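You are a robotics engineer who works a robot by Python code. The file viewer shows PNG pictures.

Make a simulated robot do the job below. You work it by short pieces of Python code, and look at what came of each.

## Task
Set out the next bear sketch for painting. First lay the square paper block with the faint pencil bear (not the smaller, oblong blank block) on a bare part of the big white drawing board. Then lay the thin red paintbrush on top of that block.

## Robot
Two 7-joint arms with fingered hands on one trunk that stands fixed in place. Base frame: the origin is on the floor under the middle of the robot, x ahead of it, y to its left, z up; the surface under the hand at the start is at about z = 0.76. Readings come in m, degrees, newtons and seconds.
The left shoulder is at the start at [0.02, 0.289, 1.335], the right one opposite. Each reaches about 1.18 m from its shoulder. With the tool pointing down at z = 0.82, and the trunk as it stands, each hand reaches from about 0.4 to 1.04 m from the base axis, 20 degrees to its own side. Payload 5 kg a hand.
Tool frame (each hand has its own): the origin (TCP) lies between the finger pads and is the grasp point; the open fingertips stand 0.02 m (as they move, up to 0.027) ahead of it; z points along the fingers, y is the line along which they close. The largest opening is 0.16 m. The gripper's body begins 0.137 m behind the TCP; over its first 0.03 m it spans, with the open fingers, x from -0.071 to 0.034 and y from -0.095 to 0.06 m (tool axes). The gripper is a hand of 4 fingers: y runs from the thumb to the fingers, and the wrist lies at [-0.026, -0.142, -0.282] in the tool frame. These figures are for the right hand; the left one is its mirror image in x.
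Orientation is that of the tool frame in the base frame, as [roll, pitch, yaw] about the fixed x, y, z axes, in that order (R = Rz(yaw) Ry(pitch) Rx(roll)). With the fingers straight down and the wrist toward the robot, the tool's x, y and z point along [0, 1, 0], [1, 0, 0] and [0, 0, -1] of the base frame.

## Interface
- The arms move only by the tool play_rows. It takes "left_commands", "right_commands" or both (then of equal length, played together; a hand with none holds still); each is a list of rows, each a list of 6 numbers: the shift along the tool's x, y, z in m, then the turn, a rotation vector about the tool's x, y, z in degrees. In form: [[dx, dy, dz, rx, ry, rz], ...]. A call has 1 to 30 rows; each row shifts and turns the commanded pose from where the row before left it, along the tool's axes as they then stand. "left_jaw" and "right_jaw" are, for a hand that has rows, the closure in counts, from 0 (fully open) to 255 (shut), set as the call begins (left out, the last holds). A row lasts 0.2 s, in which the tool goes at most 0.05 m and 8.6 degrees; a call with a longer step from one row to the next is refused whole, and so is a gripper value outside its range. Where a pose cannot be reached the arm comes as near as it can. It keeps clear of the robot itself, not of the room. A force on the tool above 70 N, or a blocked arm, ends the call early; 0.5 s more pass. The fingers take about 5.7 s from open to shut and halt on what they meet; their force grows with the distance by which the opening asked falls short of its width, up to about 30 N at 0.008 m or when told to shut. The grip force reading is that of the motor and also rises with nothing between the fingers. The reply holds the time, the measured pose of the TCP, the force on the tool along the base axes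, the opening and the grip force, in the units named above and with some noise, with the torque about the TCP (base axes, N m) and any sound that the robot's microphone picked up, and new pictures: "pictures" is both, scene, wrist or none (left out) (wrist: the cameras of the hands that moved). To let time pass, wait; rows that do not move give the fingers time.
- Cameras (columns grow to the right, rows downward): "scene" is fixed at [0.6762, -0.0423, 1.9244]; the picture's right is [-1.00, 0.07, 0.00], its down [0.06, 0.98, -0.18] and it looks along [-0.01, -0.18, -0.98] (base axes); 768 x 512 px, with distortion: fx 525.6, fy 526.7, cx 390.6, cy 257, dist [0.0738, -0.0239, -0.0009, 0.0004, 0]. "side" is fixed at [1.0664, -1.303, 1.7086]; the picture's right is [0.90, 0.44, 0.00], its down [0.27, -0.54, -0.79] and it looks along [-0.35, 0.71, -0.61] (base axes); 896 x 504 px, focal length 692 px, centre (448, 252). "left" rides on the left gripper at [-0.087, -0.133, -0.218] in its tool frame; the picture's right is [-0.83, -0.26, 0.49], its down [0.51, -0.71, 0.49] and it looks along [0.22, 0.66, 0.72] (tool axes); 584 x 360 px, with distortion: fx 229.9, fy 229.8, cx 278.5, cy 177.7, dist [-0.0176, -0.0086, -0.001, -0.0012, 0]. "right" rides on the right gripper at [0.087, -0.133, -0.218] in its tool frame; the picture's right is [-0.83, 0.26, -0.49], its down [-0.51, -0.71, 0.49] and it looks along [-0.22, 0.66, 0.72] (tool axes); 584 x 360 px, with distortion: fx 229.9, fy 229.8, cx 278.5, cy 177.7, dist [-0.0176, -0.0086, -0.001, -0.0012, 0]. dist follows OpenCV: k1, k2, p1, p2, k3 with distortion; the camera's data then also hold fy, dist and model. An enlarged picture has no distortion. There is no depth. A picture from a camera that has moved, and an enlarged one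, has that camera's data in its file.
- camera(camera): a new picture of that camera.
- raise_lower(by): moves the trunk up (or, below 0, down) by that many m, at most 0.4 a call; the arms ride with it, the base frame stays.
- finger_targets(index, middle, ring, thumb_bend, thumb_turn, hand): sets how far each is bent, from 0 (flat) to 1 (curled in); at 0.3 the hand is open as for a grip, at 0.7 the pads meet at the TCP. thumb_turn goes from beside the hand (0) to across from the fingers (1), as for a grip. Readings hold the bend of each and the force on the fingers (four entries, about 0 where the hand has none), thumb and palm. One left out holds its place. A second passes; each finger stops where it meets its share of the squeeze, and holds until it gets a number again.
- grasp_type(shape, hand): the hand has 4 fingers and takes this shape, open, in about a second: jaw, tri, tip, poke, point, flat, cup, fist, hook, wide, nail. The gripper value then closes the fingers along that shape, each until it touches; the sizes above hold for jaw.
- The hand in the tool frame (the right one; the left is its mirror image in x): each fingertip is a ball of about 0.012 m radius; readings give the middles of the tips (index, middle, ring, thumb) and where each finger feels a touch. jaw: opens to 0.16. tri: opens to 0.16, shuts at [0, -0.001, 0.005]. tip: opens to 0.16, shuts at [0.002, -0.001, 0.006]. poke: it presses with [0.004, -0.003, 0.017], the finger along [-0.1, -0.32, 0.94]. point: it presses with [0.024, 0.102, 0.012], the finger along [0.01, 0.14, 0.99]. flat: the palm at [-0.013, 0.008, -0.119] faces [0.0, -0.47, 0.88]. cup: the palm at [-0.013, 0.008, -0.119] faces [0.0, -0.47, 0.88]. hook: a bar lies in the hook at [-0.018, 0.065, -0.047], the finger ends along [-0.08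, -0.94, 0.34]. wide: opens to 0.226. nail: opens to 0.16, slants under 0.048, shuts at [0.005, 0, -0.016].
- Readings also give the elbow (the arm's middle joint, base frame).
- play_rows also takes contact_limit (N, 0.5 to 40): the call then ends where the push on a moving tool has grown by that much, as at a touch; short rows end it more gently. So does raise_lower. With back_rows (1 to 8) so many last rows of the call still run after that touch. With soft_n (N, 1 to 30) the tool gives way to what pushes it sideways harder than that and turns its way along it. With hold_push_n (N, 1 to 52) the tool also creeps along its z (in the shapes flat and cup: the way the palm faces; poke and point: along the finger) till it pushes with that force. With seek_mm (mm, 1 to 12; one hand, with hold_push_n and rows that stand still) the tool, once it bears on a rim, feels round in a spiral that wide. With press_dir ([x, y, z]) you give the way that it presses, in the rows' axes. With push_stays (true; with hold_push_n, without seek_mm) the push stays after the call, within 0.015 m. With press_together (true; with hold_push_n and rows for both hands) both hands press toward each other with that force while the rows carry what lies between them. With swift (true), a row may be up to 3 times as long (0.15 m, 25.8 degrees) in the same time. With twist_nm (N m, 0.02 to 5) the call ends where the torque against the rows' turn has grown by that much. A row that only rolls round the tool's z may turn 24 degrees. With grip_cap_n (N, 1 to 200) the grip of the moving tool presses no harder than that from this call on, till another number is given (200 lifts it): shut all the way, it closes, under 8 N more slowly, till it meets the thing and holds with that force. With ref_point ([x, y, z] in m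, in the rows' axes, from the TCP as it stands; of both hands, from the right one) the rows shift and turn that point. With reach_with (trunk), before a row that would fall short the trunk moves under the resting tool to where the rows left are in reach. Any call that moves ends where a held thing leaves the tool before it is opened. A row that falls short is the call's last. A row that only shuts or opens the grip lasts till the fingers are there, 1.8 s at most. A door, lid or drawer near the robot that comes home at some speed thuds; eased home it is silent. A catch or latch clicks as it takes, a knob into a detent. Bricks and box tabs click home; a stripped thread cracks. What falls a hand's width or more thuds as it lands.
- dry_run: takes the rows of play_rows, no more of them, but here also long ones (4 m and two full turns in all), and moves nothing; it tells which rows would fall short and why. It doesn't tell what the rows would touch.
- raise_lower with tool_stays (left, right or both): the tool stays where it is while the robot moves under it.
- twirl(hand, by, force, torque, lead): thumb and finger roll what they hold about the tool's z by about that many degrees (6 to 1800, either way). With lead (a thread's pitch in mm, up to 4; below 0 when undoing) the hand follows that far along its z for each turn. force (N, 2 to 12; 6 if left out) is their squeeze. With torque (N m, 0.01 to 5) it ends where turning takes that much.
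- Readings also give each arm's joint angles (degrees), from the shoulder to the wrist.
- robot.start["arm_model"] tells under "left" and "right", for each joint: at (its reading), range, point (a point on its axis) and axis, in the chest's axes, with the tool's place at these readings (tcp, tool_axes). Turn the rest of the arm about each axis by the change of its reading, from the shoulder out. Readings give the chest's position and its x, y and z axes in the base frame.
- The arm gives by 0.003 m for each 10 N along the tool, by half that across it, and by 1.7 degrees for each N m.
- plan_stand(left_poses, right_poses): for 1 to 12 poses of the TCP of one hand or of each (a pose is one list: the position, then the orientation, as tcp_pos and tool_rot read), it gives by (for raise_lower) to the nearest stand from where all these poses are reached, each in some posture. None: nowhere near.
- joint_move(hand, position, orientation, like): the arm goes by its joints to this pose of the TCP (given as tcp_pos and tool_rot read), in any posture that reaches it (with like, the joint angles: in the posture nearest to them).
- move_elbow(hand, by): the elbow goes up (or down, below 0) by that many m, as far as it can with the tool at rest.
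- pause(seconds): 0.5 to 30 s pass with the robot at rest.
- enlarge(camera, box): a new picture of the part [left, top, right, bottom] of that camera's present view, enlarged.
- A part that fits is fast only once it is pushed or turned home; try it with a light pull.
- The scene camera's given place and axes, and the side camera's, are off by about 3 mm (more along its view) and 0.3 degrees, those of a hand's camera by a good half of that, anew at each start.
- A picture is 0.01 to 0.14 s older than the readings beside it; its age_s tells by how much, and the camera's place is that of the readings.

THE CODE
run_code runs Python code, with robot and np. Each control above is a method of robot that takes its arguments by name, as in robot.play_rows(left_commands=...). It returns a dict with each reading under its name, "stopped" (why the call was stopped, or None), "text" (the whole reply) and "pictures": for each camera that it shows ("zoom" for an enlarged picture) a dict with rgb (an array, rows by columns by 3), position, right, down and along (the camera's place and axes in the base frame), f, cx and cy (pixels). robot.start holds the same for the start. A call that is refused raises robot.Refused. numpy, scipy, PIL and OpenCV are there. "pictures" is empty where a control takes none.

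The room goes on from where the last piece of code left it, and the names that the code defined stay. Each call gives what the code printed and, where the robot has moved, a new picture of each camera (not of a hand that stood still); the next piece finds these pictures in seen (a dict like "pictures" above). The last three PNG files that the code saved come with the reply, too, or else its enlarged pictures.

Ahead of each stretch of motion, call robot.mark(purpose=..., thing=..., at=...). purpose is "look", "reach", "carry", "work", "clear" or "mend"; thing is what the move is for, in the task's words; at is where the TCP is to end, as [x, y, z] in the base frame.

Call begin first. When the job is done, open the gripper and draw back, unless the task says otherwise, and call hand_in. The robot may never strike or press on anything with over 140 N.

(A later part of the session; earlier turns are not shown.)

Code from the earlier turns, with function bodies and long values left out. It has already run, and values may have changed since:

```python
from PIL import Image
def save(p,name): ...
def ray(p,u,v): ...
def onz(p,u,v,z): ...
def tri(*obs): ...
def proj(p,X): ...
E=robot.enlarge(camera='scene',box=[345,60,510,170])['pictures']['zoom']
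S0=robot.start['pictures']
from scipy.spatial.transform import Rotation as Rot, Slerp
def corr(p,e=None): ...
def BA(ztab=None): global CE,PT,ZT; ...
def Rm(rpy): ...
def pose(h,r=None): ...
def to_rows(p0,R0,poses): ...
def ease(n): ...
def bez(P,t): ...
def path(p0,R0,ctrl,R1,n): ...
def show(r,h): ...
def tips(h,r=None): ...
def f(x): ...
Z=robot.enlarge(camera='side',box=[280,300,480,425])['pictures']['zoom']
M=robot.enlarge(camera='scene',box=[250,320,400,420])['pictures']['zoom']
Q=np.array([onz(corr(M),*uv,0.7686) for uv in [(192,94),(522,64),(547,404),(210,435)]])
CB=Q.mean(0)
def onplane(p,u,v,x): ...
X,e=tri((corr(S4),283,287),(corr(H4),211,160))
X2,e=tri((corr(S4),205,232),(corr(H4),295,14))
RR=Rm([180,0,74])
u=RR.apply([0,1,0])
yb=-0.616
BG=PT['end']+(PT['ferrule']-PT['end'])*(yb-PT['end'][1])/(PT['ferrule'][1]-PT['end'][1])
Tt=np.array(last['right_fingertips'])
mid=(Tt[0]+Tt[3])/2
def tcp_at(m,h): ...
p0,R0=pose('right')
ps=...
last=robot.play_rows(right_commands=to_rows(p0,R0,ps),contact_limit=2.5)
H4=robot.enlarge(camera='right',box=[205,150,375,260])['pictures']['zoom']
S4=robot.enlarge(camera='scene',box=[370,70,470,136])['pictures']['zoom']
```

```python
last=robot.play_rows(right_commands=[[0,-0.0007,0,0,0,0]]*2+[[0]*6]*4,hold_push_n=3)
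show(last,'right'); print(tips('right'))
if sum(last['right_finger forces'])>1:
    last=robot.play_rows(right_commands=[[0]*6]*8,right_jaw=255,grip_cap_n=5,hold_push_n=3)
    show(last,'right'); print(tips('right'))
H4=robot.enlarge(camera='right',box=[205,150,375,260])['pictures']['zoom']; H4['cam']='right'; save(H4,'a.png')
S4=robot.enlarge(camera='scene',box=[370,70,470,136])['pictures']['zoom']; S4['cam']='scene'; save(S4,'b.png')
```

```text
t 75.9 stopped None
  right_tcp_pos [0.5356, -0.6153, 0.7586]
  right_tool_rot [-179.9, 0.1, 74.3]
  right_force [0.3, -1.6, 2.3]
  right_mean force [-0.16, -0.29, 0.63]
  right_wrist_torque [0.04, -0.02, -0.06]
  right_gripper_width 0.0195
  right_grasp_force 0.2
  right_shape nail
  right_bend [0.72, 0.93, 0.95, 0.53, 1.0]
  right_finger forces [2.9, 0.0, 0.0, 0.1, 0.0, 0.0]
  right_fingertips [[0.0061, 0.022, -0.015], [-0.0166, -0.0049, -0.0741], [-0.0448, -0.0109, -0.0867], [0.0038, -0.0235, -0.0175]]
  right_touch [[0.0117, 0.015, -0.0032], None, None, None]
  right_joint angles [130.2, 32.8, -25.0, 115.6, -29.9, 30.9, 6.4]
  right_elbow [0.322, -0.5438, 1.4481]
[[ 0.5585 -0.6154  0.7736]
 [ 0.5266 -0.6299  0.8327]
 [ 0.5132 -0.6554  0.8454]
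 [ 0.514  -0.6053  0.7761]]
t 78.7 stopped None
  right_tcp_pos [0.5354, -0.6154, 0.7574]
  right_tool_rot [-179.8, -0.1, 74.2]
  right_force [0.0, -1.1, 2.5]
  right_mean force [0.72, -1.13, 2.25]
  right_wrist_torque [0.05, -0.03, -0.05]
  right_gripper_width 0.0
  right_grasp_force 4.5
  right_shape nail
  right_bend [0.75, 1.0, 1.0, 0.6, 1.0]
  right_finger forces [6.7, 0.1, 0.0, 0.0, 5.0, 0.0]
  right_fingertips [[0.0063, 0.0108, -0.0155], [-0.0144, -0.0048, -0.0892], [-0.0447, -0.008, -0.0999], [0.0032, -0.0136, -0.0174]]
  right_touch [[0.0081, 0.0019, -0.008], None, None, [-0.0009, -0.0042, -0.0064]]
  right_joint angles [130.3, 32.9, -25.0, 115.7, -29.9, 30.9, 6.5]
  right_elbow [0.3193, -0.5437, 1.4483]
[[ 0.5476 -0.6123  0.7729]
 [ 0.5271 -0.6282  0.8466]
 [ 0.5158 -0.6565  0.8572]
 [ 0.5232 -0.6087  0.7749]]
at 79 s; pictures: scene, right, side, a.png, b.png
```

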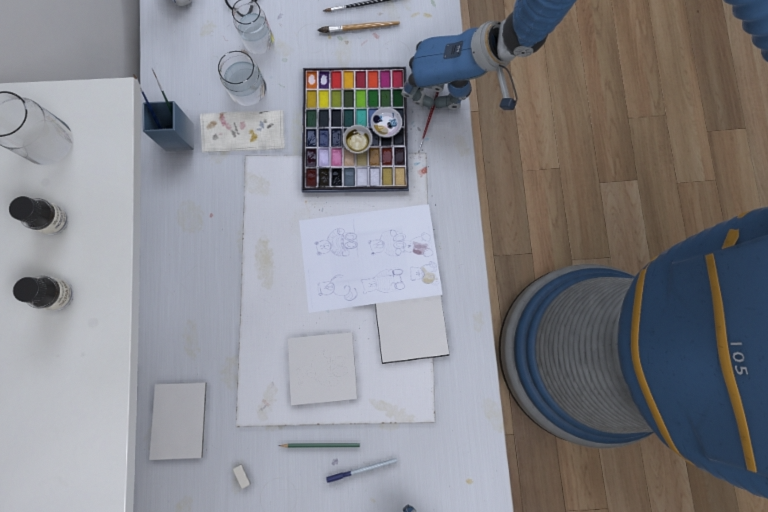

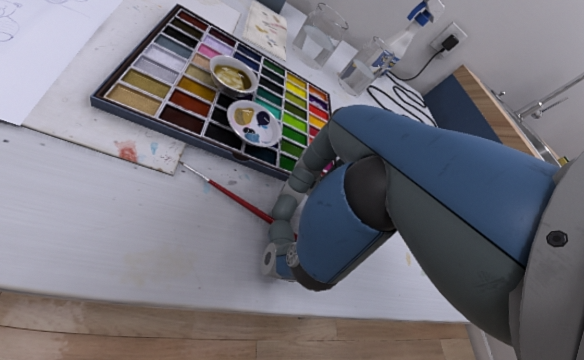

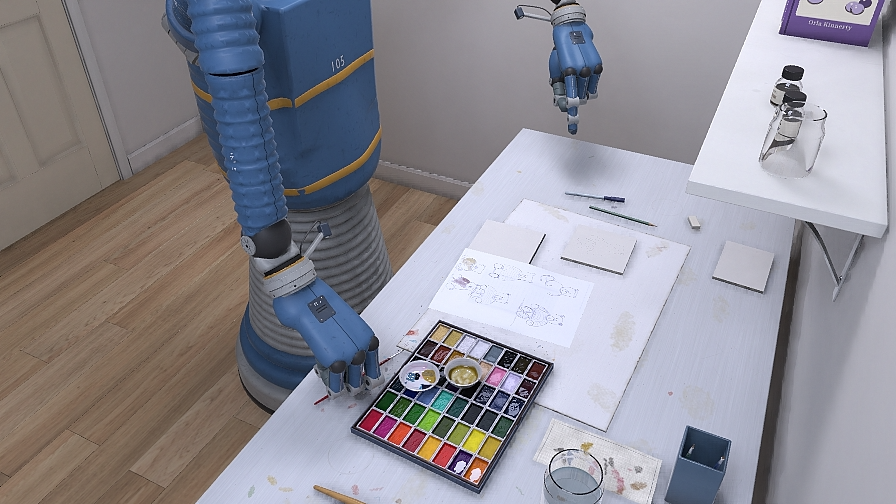

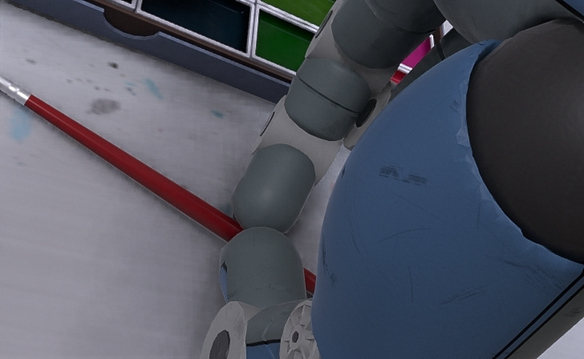

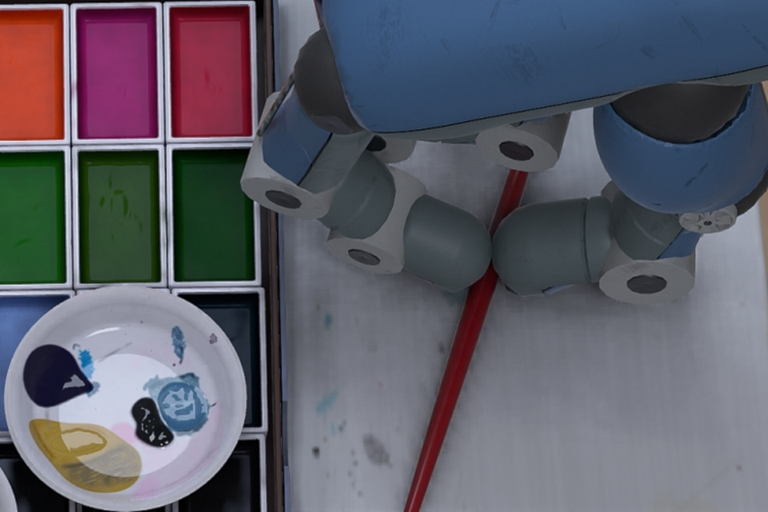

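```python
PGR,RGR=pose('right')
robot.mark(purpose='carry',thing='thin red paintbrush',at=[0.835,-0.035,0.768])
last=robot.play_rows(right_commands=[[0,0,-d,0,0,0] for d in (0.003,0.006,0.008,0.008,0.006)])
show(last,'right'); print(tips('right'))
H5=robot.enlarge(camera='right',box=[165,140,355,260])['pictures']['zoom']; H5['cam']='right'; save(H5,'a.png')
S5=robot.enlarge(camera='scene',box=[370,60,505,160])['pictures']['zoom']; S5['cam']='scene'; save(S5,'b.png')
D5=robot.enlarge(camera='side',box=[280,320,440,415])['pictures']['zoom']; D5['cam']='side'; save(D5,'c.png')
```

```text
t 80.2 stopped None
  right_tcp_pos [0.536, -0.6167, 0.7865]
  right_tool_rot [-179.8, 0.0, 74.2]
  right_force [0.0, -0.3, 0.6]
  right_wrist_torque [0.01, 0.04, 0.01]
  right_gripper_width 0.0
  right_grasp_force 5.5
  right_shape nail
  right_bend [0.75, 1.0, 1.0, 0.6, 1.0]
  right_finger forces [3.2, 0.0, 0.0, 0.0, 3.8, 0.0]
  right_fingertips [[0.0063, 0.0108, -0.0155], [-0.0144, -0.0048, -0.0892], [-0.0447, -0.008, -0.0999], [0.0036, -0.0143, -0.0179]]
  right_touch [[0.0029, 0.0019, -0.0069], None, None, [0.0017, -0.0042, -0.0072]]
  right_joint angles [134.9, 32.1, -26.9, 117.2, -30.9, 28.4, 6.9]
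  right_elbow [0.303, -0.5413, 1.4736]
[[ 0.5482 -0.6136  0.802 ]
 [ 0.5278 -0.6293  0.8757]
 [ 0.5165 -0.6576  0.8864]
 [ 0.5233 -0.6094  0.8044]]
at 80 s; pictures: scene, right, side, a.png, b.png, c.png
```

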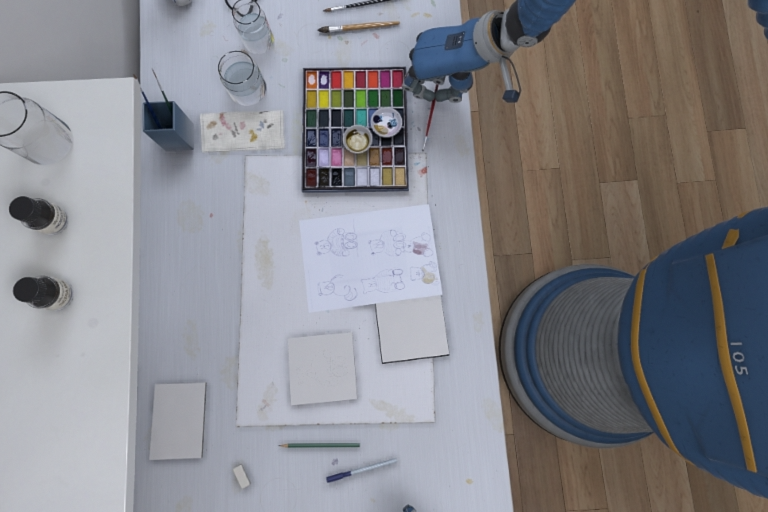

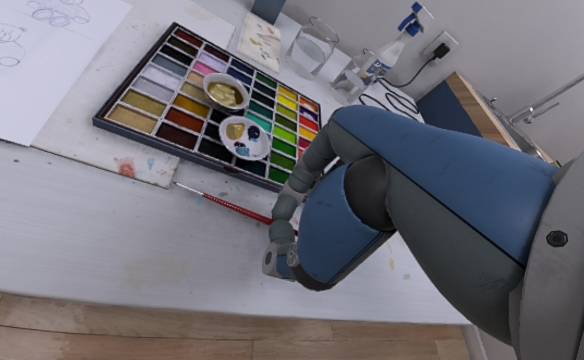

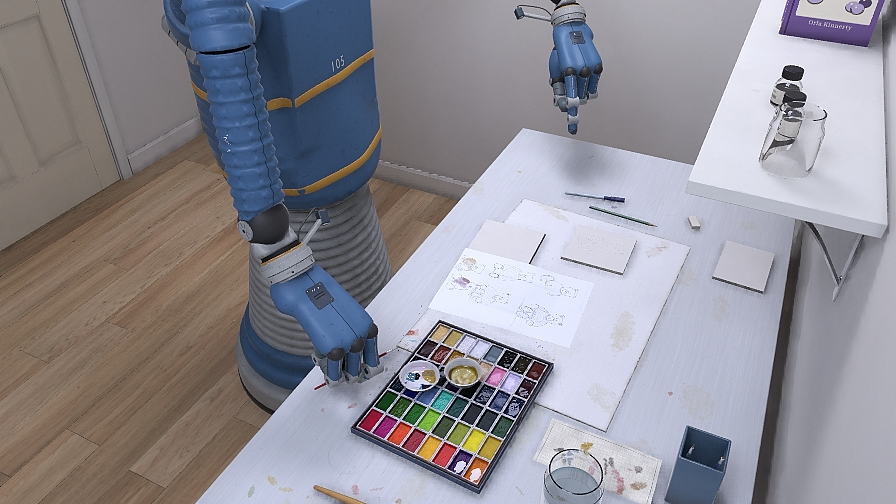

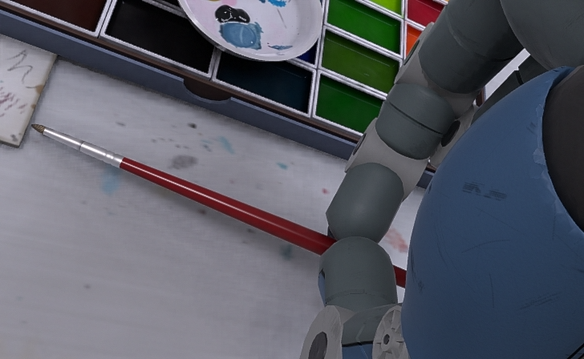

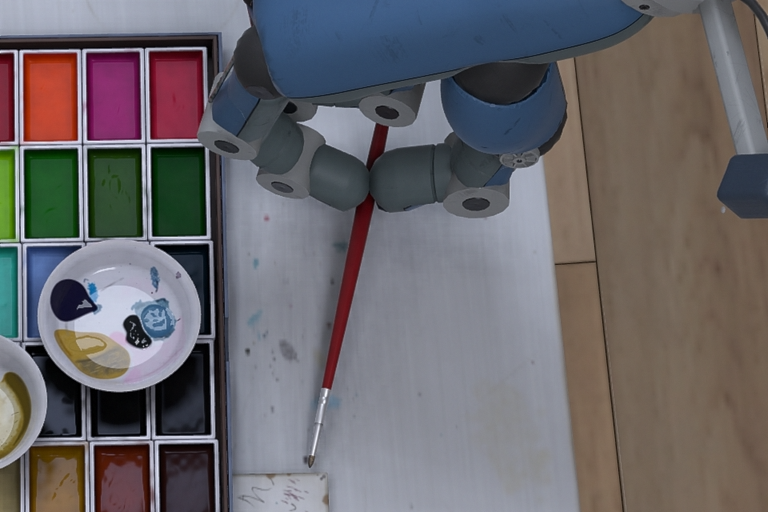

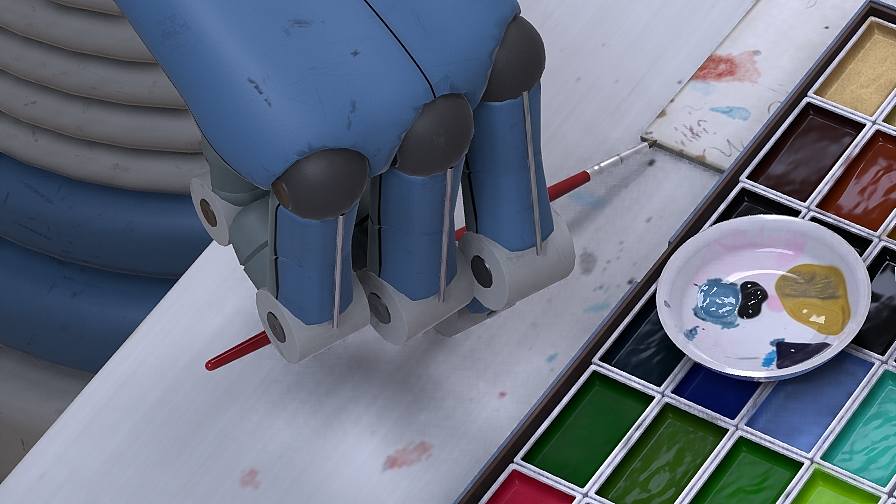

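```python
p0,R0=pose('right')
Xt,e1=tri((corr(H5),31,125),(corr(S5),309,467),(corr(D5),655,142))
Xf,e2=tri((corr(H5),122,163),(corr(S5),326,388),(corr(D5),588,176))
print(Xt,e1,Xf,e2)
o,d=ray(corr(D5),208,366)
ts=np.linspace(1.1,1.4,3001); Xs=o+ts[:,None]*d
dist=np.linalg.norm(Xs-Xt,axis=1); 
ax=(Xf-Xt)/np.linalg.norm(Xf-Xt); k=np.argmin(np.linalg.norm(np.cross(Xs-Xt,ax),axis=1)); print(Xs[k],dist[k])
for X in (Xt,Xf,Xs[k]): print(R0.inv().apply(X-p0))
```

```text
[ 0.57   -0.4947  0.7646] [np.float64(0.0018995789577687407), np.float64(0.0005478551724308879), np.float64(0.0015266059183079229)] [ 0.5606 -0.5277  0.7726] [np.float64(0.0013030837379759317), np.float64(0.000963877744224408), np.float64(0.0006099544187826702)]
[ 0.5148 -0.6878  0.8114] 0.20616808686118168
[ 0.1266 -0.0004  0.0219]
[ 0.0923 -0.0005  0.0139]
[-0.0742 -0.0011 -0.0249]
at 80 s; pictures: none, as the robot has not moved
```

```python
last=robot.pause(seconds=1.0)
show(last,'right')
H6=robot.enlarge(camera='right',box=[165,140,355,260])['pictures']['zoom']; H6['cam']='right'; save(H6,'a.png')
D6=robot.enlarge(camera='side',box=[280,320,440,415])['pictures']['zoom']; D6['cam']='side'; save(D6,'c.png')
```

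```text
t 81.2 stopped None
  right_tcp_pos [0.5355, -0.6158, 0.7875]
  right_tool_rot [-179.8, 0.0, 74.2]
  right_force [-0.1, 0.1, -0.2]
  right_mean force [-0.15, 0.1, -0.08]
  right_wrist_torque [0.0, 0.01, -0.02]
  right_gripper_width 0.0
  right_grasp_force 4.8
  right_shape nail
  right_bend [0.75, 1.0, 1.0, 0.6, 1.0]
  right_finger forces [3.2, 0.0, 0.1, 0.0, 3.8, 0.0]
  right_fingertips [[0.0063, 0.0108, -0.0155], [-0.0144, -0.0048, -0.0892], [-0.0447, -0.008, -0.0999], [0.0036, -0.0143, -0.0179]]
  right_touch [[0.0039, 0.002, -0.0067], None, None, [0.0025, -0.004, -0.0064]]
  right_joint angles [134.9, 32.0, -26.8, 117.3, -30.9, 28.4, 6.9]
  right_elbow [0.3031, -0.5379, 1.4737]
at 81 s; pictures: scene, side, a.png, c.png
```

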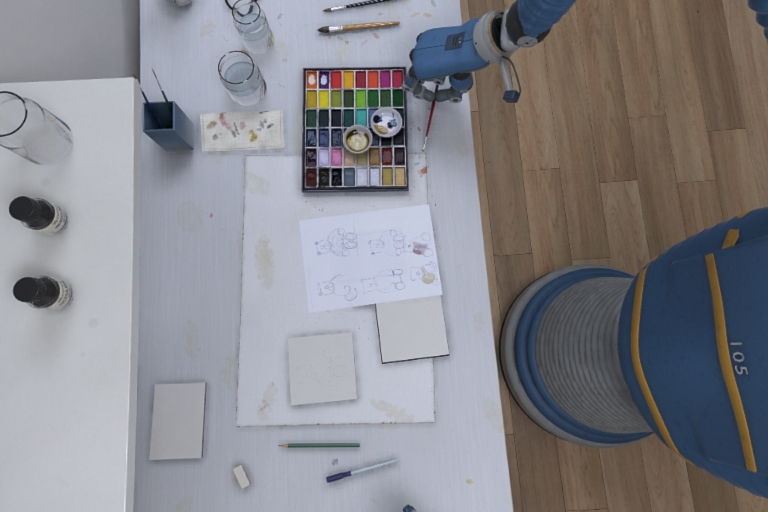

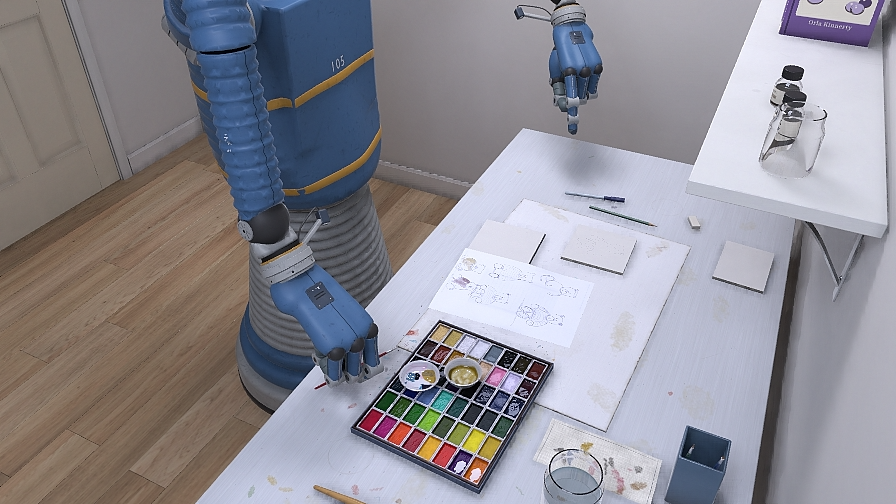

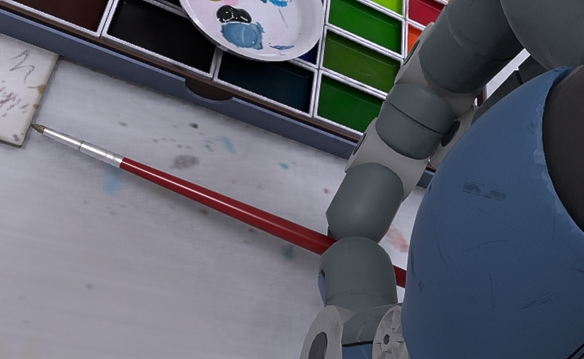

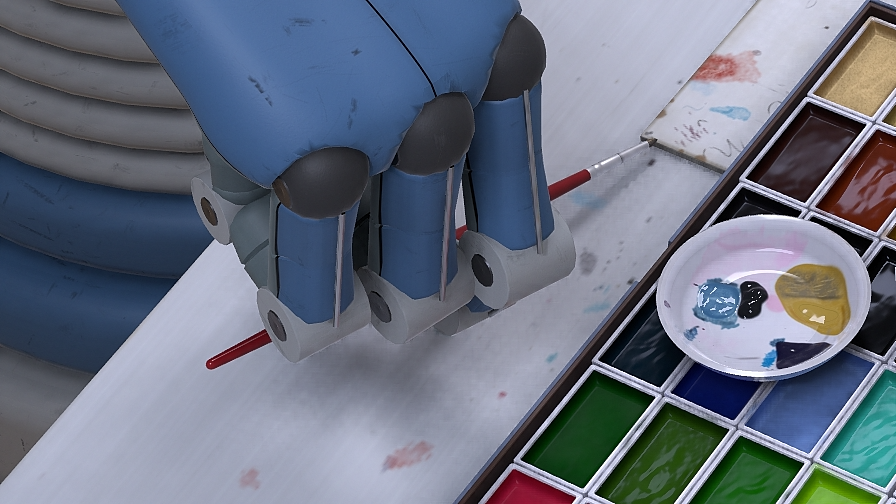

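```python
BT=np.array([0.1266,-0.0004,0.0219]);BE=np.array([-0.0742,-0.0011,-0.0249]);BM=(BT+BE)/2
RP=Rm([180,-12,46]); hd=np.array([np.cos(np.radians(46)),np.sin(np.radians(46)),0])
PPL=np.array([CB[0],CB[1],0.7688+0.0043])-0.013*hd-RP.apply(BM)
print(PPL,PPL+RP.apply(BT),PPL+RP.apply(BE))
robot.mark(purpose='carry',thing='thin red paintbrush',at=[float(v) for v in PPL])
p0,R0=pose('right')
ctrl=[p0,p0+[0,0,0.07],p0+[0.02,0.08,0.09],PPL+[-0.04,-0.08,0.09],PPL+[0,0,0.07],PPL+[0,0,0.018]]
pts=np.array([bez(ctrl,t) for t in np.linspace(0,1,200)]); sl=np.r_[0,np.cumsum(np.linalg.norm(np.diff(pts,axis=0),axis=1))]
S=Slerp([0,1],Rot.concatenate([R0,RP])); n=28
ss=[(1-np.cos(np.pi*(i+1)/n))/2 for i in range(n)]
ps=[(np.array([np.interp(t*sl[-1],sl,pts[:,k]) for k in range(3)]),S(min(t,1))) for t in ss]
print(np.array([p+R.apply(BT) for p,R in ps[:10]]))
rows=to_rows(p0,R0,ps); print(np.linalg.norm(np.array(rows)[:,:3],axis=1).max())
d=robot.dry_run(right_commands=to_rows(p0,R0,ps+[(PPL,RP)]))['text']; print(d); assert d.startswith('every')
last=robot.play_rows(right_commands=rows)
show(last,'right'); print(tips('right'))
H6=robot.enlarge(camera='right',box=[165,140,355,260])['pictures']['zoom']; H6['cam']='right'; save(H6,'a.png')
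M=robot.enlarge(camera='scene',box=[250,320,400,420])['pictures']['zoom']; M['cam']='scene'; save(M,'b.png')
N=robot.enlarge(camera='side',box=[520,200,680,290])['pictures']['zoom']; N['cam']='side'; save(N,'c.png')
```

```text
[ 0.7995 -0.0508  0.7662] [0.8884 0.0419 0.7711] [ 0.7447 -0.1059  0.7751]
[[ 0.5697 -0.4939  0.7678]
 [ 0.5704 -0.4935  0.7744]
 [ 0.5722 -0.4911  0.7849]
 [ 0.5761 -0.484   0.7975]
 [ 0.583  -0.4708  0.8092]
 [ 0.5926 -0.4527  0.8186]
 [ 0.6044 -0.4309  0.826 ]
 [ 0.6181 -0.4062  0.8319]
 [ 0.6333 -0.3791  0.8366]
 [ 0.6499 -0.35    0.8402]]
0.03780246096111567
every row is in reach
right fingertips at the last pose, as now bent (base frame): [[0.812, -0.057, 0.782], [0.775, -0.072, 0.85], [0.751, -0.093, 0.854], [0.791, -0.043, 0.784]]
t 88.5 stopped None
  right_tcp_pos [0.8019, -0.0518, 0.7845]
  right_tool_rot [-179.9, -12.0, 45.8]
  right_force [-1.1, 0.3, -1.0]
  right_wrist_torque [0.03, -0.01, 0.01]
  right_gripper_width 0.0
  right_grasp_force 5.0
  right_shape nail
  right_bend [0.74, 1.0, 1.0, 0.6, 1.0]
  right_finger forces [3.9, 0.1, 0.1, 0.0, 3.8, 0.0]
  right_fingertips [[0.0072, 0.0105, -0.0146], [-0.015, -0.0045, -0.0896], [-0.0452, -0.0082, -0.1012], [0.0042, -0.0132, -0.0174]]
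  right_touch [[0.0049, 0.0029, -0.0074], None, None, [0.0023, -0.0024, -0.0062]]
  right_joint angles [113.2, -10.4, 23.9, 82.3, 86.2, 42.8, -35.9]
  right_elbow [0.4352, -0.1939, 1.3779]
[[ 0.8122 -0.0563  0.8003]
 [ 0.7756 -0.0726  0.869 ]
 [ 0.7507 -0.093   0.8741]
 [ 0.7928 -0.0423  0.8024]]
at 88 s; pictures: scene, right, side, a.png, b.png, c.png
```

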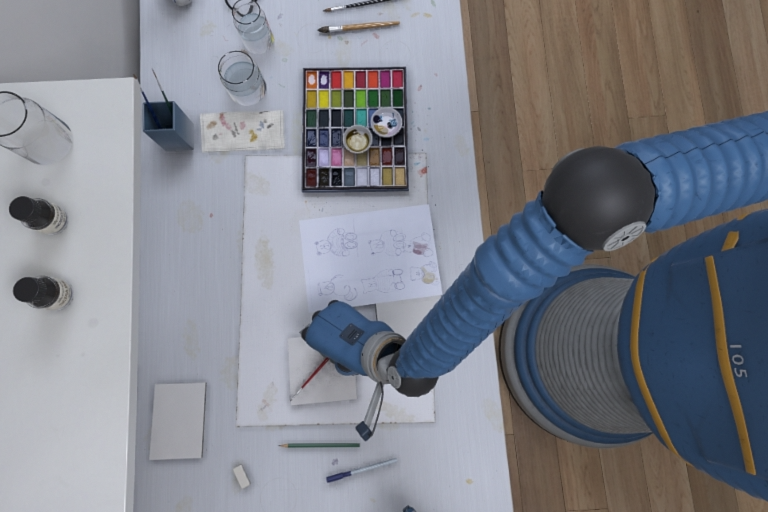

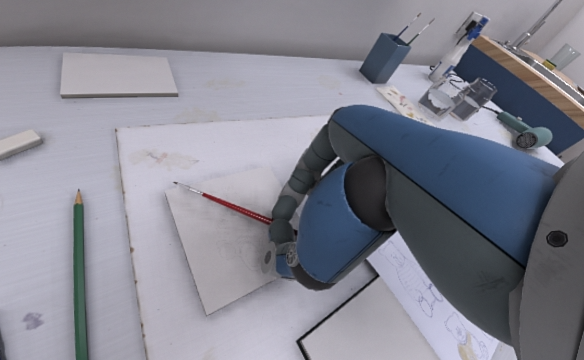

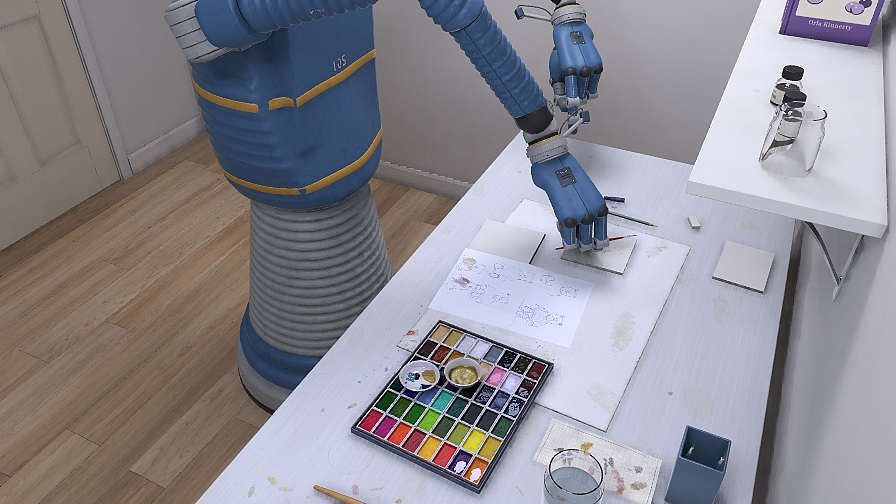

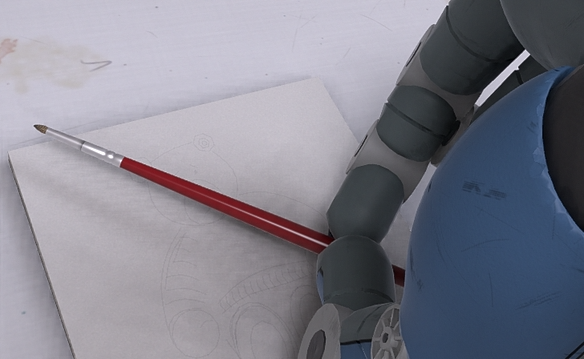

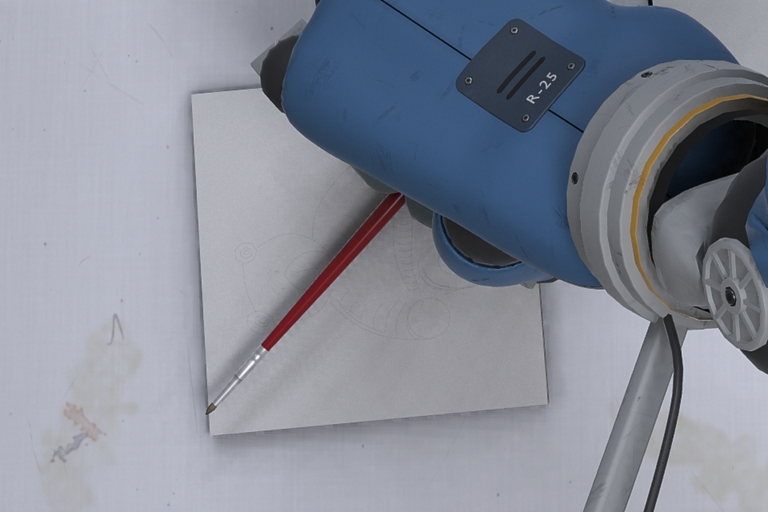

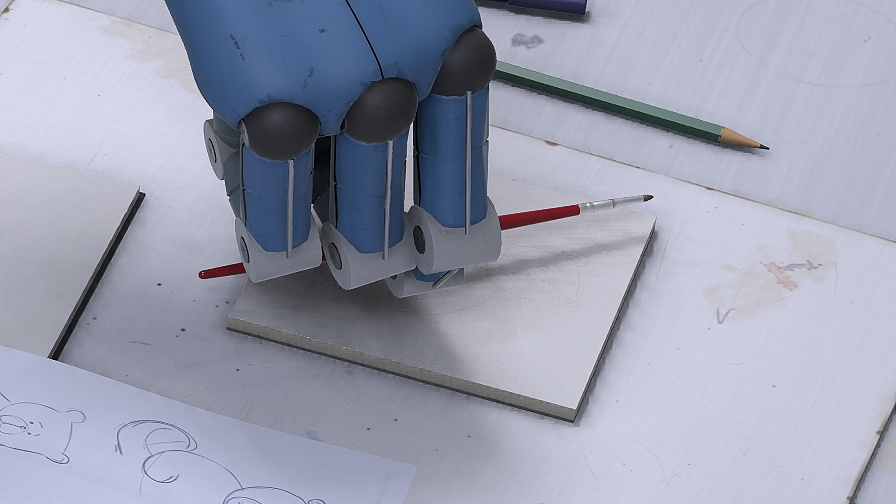

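```python
Xt,e=tri((corr(H6),33,125),(corr(M),206,415),(corr(N),655,197)); print(Xt,e)
p0,R0=pose('right')
sh=np.array([0.885,0.039,Xt[2]])-Xt
zs=[0.7815,0.778,0.7745,0.772,0.770,0.7688,0.7678,0.767,0.7662,0.7654,0.7646,0.7638,0.763,0.7622]
ps=[(np.array([*(p0+sh*min(1,(i+1)/3))[:2],z]),R0) for i,z in enumerate(zs)]
last=robot.play_rows(right_commands=to_rows(p0,R0,ps),contact_limit=2)
show(last,'right'); print(tips('right'))
if last['stopped'] and 'force' in last['stopped'] and last['right_tcp_pos'][2]<0.769:
    robot.mark(purpose='clear',thing='thin red paintbrush',at=[0.62,-0.30,0.92])
    last=robot.play_rows(right_commands=[[0]*6]*5,right_jaw=222)
    show(last,'right'); print(tips('right'))
H6=robot.enlarge(camera='right',box=[165,140,355,260])['pictures']['zoom']; H6['cam']='right'; save(H6,'a.png')
M=robot.enlarge(camera='scene',box=[250,320,400,420])['pictures']['zoom']; M['cam']='scene'; save(M,'b.png')
N=robot.enlarge(camera='side',box=[520,200,680,290])['pictures']['zoom']; N['cam']='side'; save(N,'c.png')
```

```text
[0.8932 0.0391 0.7849] [np.float64(0.0009116911618441902), np.float64(0.0009308597574195058), np.float64(0.00042211543608465415)]
t 91.2 stopped stopped in row 11 (right hand): the force on the tool changed by as much as was asked; the commanded pose now lies on the row's line, as far along as the tool got
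  right_tcp_pos [0.7928, -0.0519, 0.7662]
  right_tool_rot [-179.9, -12.0, 45.8]
  right_force [-1.3, -0.5, 0.7]
  right_wrist_torque [-0.01, 0.0, 0.01]
  right_gripper_width 0.0
  right_grasp_force 5.4
  right_shape nail
  right_bend [0.75, 1.0, 1.0, 0.6, 1.0]
  right_finger forces [4.6, 0.1, 0.0, 0.0, 4.7, 0.1]
  right_fingertips [[0.0072, 0.0104, -0.0151], [-0.015, -0.0045, -0.0896], [-0.0452, -0.0082, -0.1012], [0.0032, -0.0126, -0.0166]]
  right_touch [[0.0035, 0.0009, -0.0071], None, None, [0.0043, -0.004, -0.0072]]
  right_joint angles [112.1, -11.0, 23.2, 82.9, 84.4, 42.5, -33.1]
  right_elbow [0.4353, -0.1909, 1.3701]
[[ 0.803  -0.0564  0.7824]
 [ 0.7665 -0.0727  0.8507]
 [ 0.7416 -0.0931  0.8558]
 [ 0.7836 -0.0434  0.7831]]
t 93.7 stopped None
  right_tcp_pos [0.7936, -0.0532, 0.7672]
  right_tool_rot [-179.9, -12.0, 45.8]
  right_force [-0.8, 0.2, -0.2]
  right_mean force [0.13, -0.06, 0.79]
  right_wrist_torque [0.0, 0.01, 0.03]
  right_gripper_width 0.0208
  right_grasp_force 0.0
  right_shape nail
  right_bend [0.72, 0.94, 0.95, 0.51, 1.0]
  right_finger forces [0.4, 0.0, 0.0, 0.0, 0.5, 0.1]
  right_fingertips [[0.0056, 0.0231, -0.0145], [-0.0152, -0.006, -0.0759], [-0.0456, -0.0109, -0.0873], [0.0028, -0.0245, -0.0176]]
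  right_touch [None, None, None, [-0.0027, -0.0135, -0.0044]]
  right_joint angles [112.0, -11.0, 23.2, 83.0, 84.3, 42.5, -33.1]
  right_elbow [0.4353, -0.1909, 1.3701]
[[ 0.8119 -0.0676  0.7825]
 [ 0.768  -0.0711  0.8383]
 [ 0.7421 -0.0907  0.8431]
 [ 0.7754 -0.0368  0.785 ]]
at 94 s; pictures: scene, right, side, a.png, b.png, c.png
```

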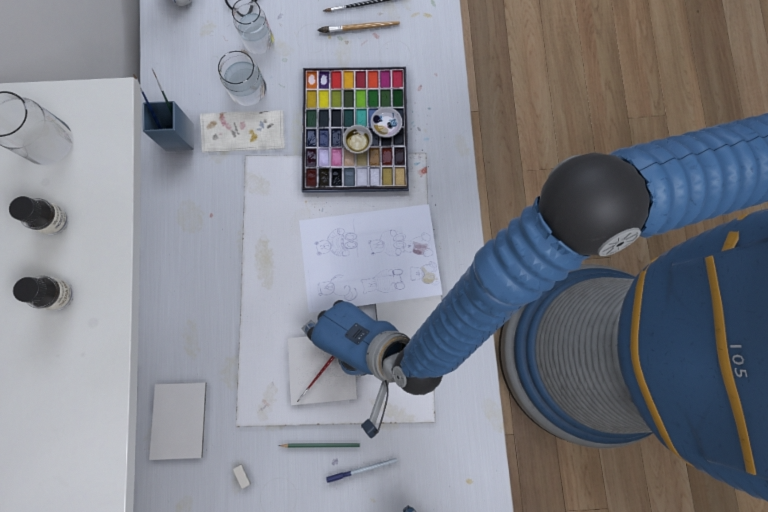

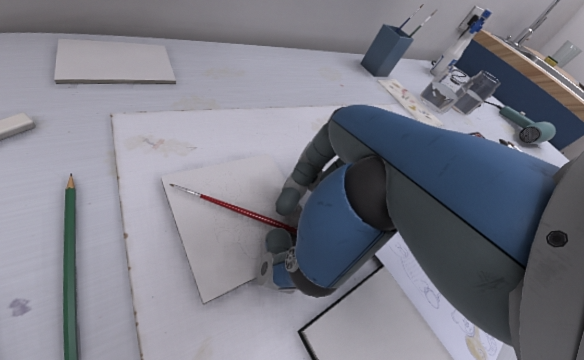

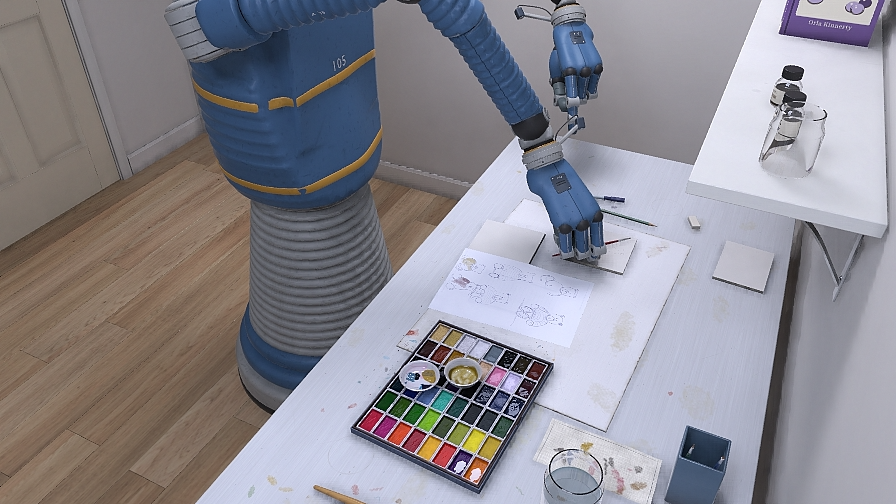

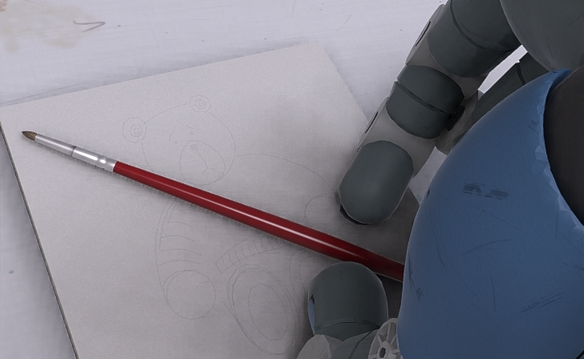

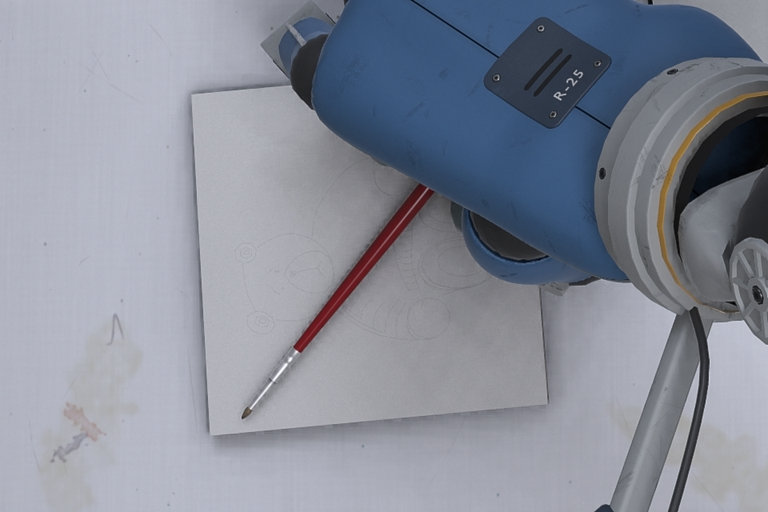

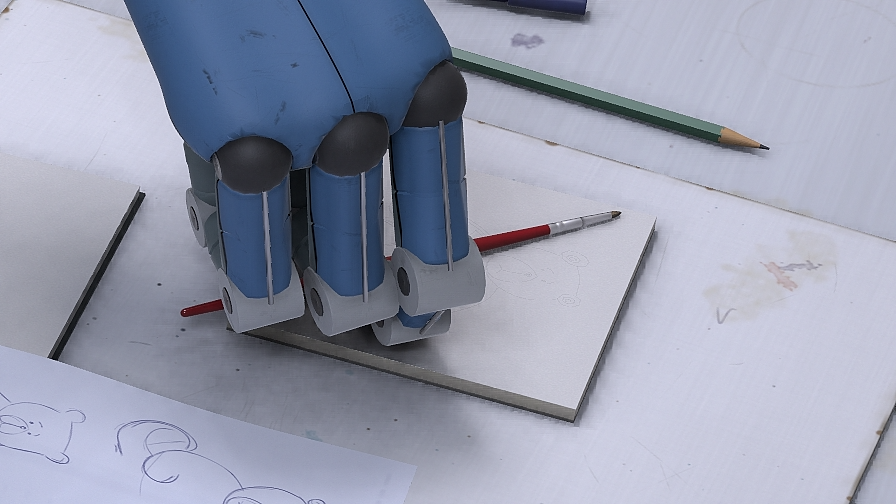

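```python
p0,R0=pose('right'); P1=np.array([0.62,-0.30,0.92]); R1=Rm([180,0,75])
ctrl=[p0,p0+[0,0,0.05],p0+[0,0,0.10],p0+[-0.02,-0.03,0.15],P1]
pts=np.array([bez(ctrl,t) for t in np.linspace(0,1,200)]); sl=np.r_[0,np.cumsum(np.linalg.norm(np.diff(pts,axis=0),axis=1))]
S=Slerp([0,1],Rot.concatenate([R0,R1])); n=18
ss=[(1-np.cos(np.pi*(i+1)/n))/2 for i in range(n)]
ps=[(np.array([np.interp(t*sl[-1],sl,pts[:,k]) for k in range(3)]),S(min(max(0,(t-0.1)/0.9),1))) for t in ss]
rows=to_rows(p0,R0,ps)
d=robot.dry_run(right_commands=rows)['text']; print(d); assert d.startswith('every')
last=robot.play_rows(right_commands=rows,right_jaw=0)
print(last['stopped'],last['right_tcp_pos'])
M1=robot.enlarge(camera='scene',box=[250,315,400,415])['pictures']['zoom']; M1['cam']='scene'; save(M1,'a.png')
last=robot.pause(seconds=2.0); print(last['right_gripper_width'])
M2=robot.enlarge(camera='scene',box=[250,315,400,415])['pictures']['zoom']; M2['cam']='scene'; save(M2,'b.png')
N=robot.enlarge(camera='side',box=[520,200,680,290])['pictures']['zoom']; save(N,'c.png')
for m in (M1,M2):
    r=m['rgb'].astype(int); k=(r[...,0]-r[...,1]>50); print(np.argwhere(k).mean(0))
```

```text
every row is in reach
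right fingertips at the last pose, as now bent (base frame): [[0.643, -0.299, 0.934], [0.61, -0.312, 0.995], [0.597, -0.34, 1.006], [0.597, -0.29, 0.936]]
None [0.6198, -0.2991, 0.9192]
0.1499
[157.1036 343.0392]
[157.109  343.0333]
at 102 s; pictures: scene, right, side, a.png, b.png, c.png
```

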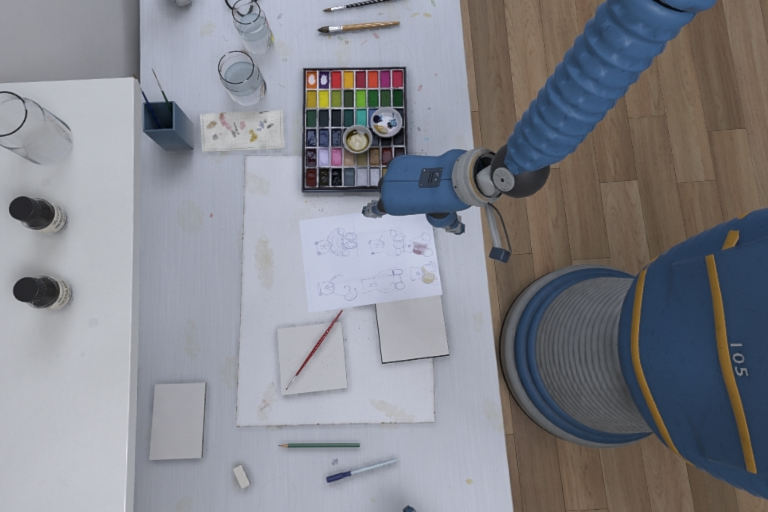

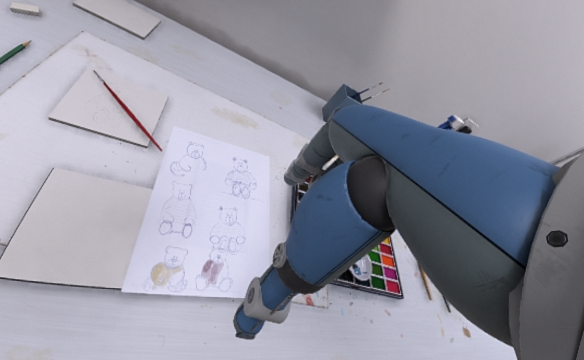

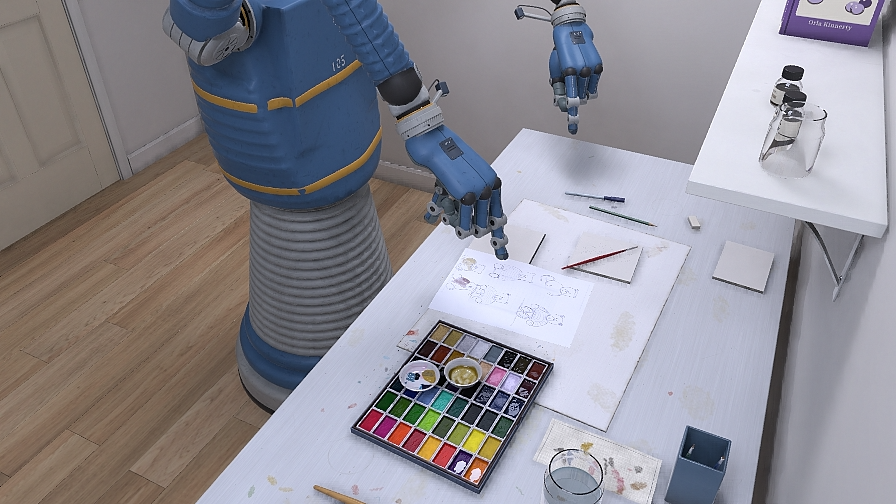

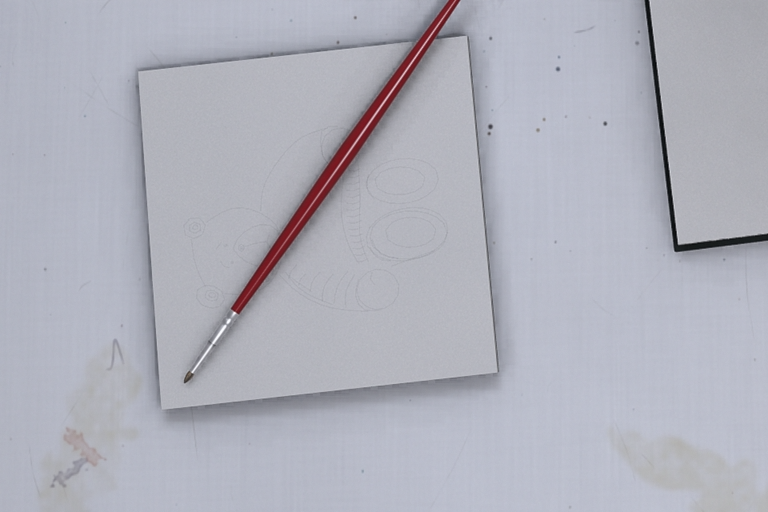

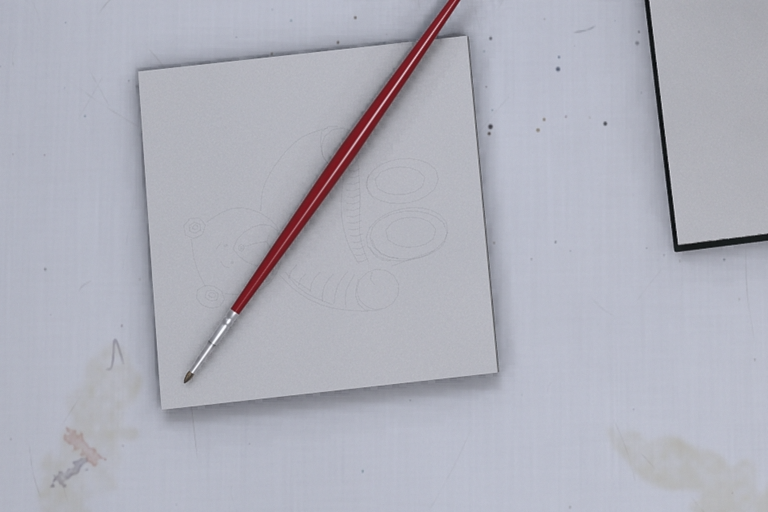

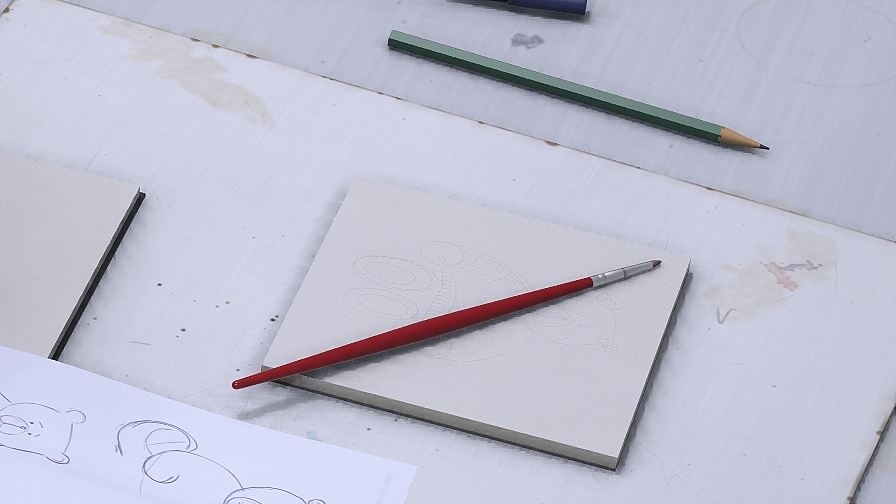

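```python
Q=np.array([onz(corr(M2),*uv,0.7686) for uv in [(139,71),(467,36),(497,373),(162,409)]]); print(Q,Q.mean(0))
a,b=PT['sheet1'][:2],PT['sheet2'][:2]; nrm=np.array([-(b-a)[1],(b-a)[0]]);nrm/=np.linalg.norm(nrm)
print('to sheet',(Q[:,:2]-a)@nrm)
N['cam']='side'
print('brush tip',tri((corr(M2),184,383),(corr(N),662,262)),'end',onz(corr(N),234,385,0.7745))
sc=robot.camera(camera='scene')['pictures']['scene']
df=np.abs(sc['rgb'].astype(int)-S0['scene']['rgb'].astype(int)).max(2)
Image.fromarray(np.clip(df*4,0,255).astype(np.uint8)).save('a.png')
save(robot.enlarge(camera='scene',box=[215,270,485,450])['pictures']['zoom'],'b.png')
```

```text
[[ 0.9183 -0.113   0.7686]
 [ 0.779  -0.1179  0.7686]
 [ 0.7741  0.0218  0.7686]
 [ 0.9132  0.0265  0.7686]] [ 0.8461 -0.0456  0.7686]
to sheet [0.0281 0.0306 0.1704 0.1677]
brush tip (array([0.9039, 0.0167, 0.7697]), [np.float64(0.0003159411874842408), np.float64(0.00031594118748431933)]) end [ 0.7755 -0.1422  0.7745]
at 104 s; pictures: a.png, b.png
```

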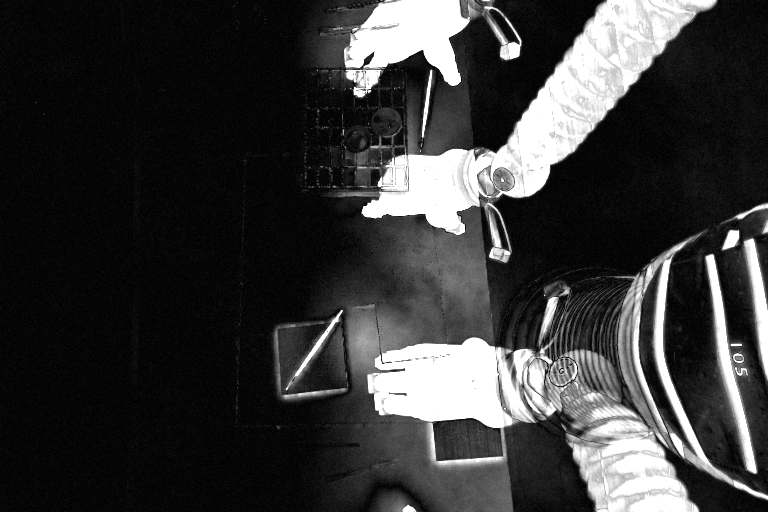

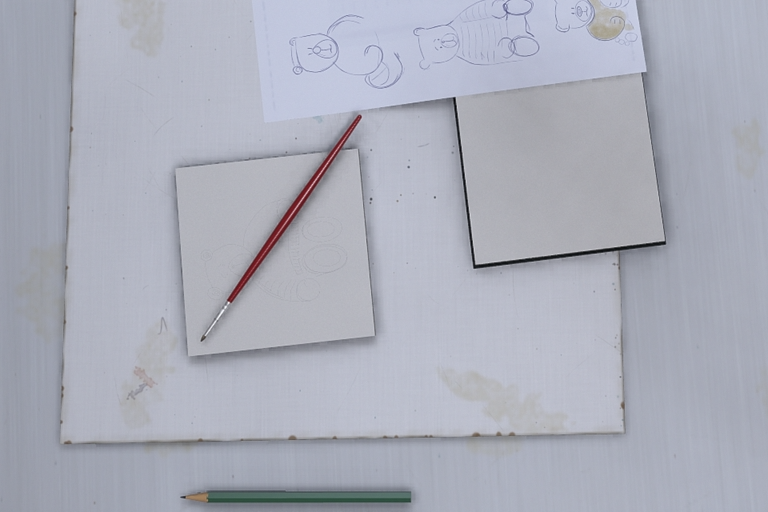

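```python
robot.mark(purpose='clear',thing='square paper block with the faint pencil bear',at=[float(v) for v in last['left_tcp_pos']])
last=robot.grasp_type(shape='jaw',hand='left')
print(last['stopped'],last['left_tcp_pos'],last['left_gripper_width'],last['right_gripper_width'])
M3=robot.enlarge(camera='scene',box=[250,315,400,415])['pictures']['zoom']
r=M3['rgb'].astype(int); print(np.argwhere(r[...,0]-r[...,1]>50).mean(0))
```

```text
None [0.6175, 0.3275, 0.9027] 0.1473 0.1499
[157.1114 343.0191]
at 105 s; pictures: scene, left, side, 167_zoom.png
```

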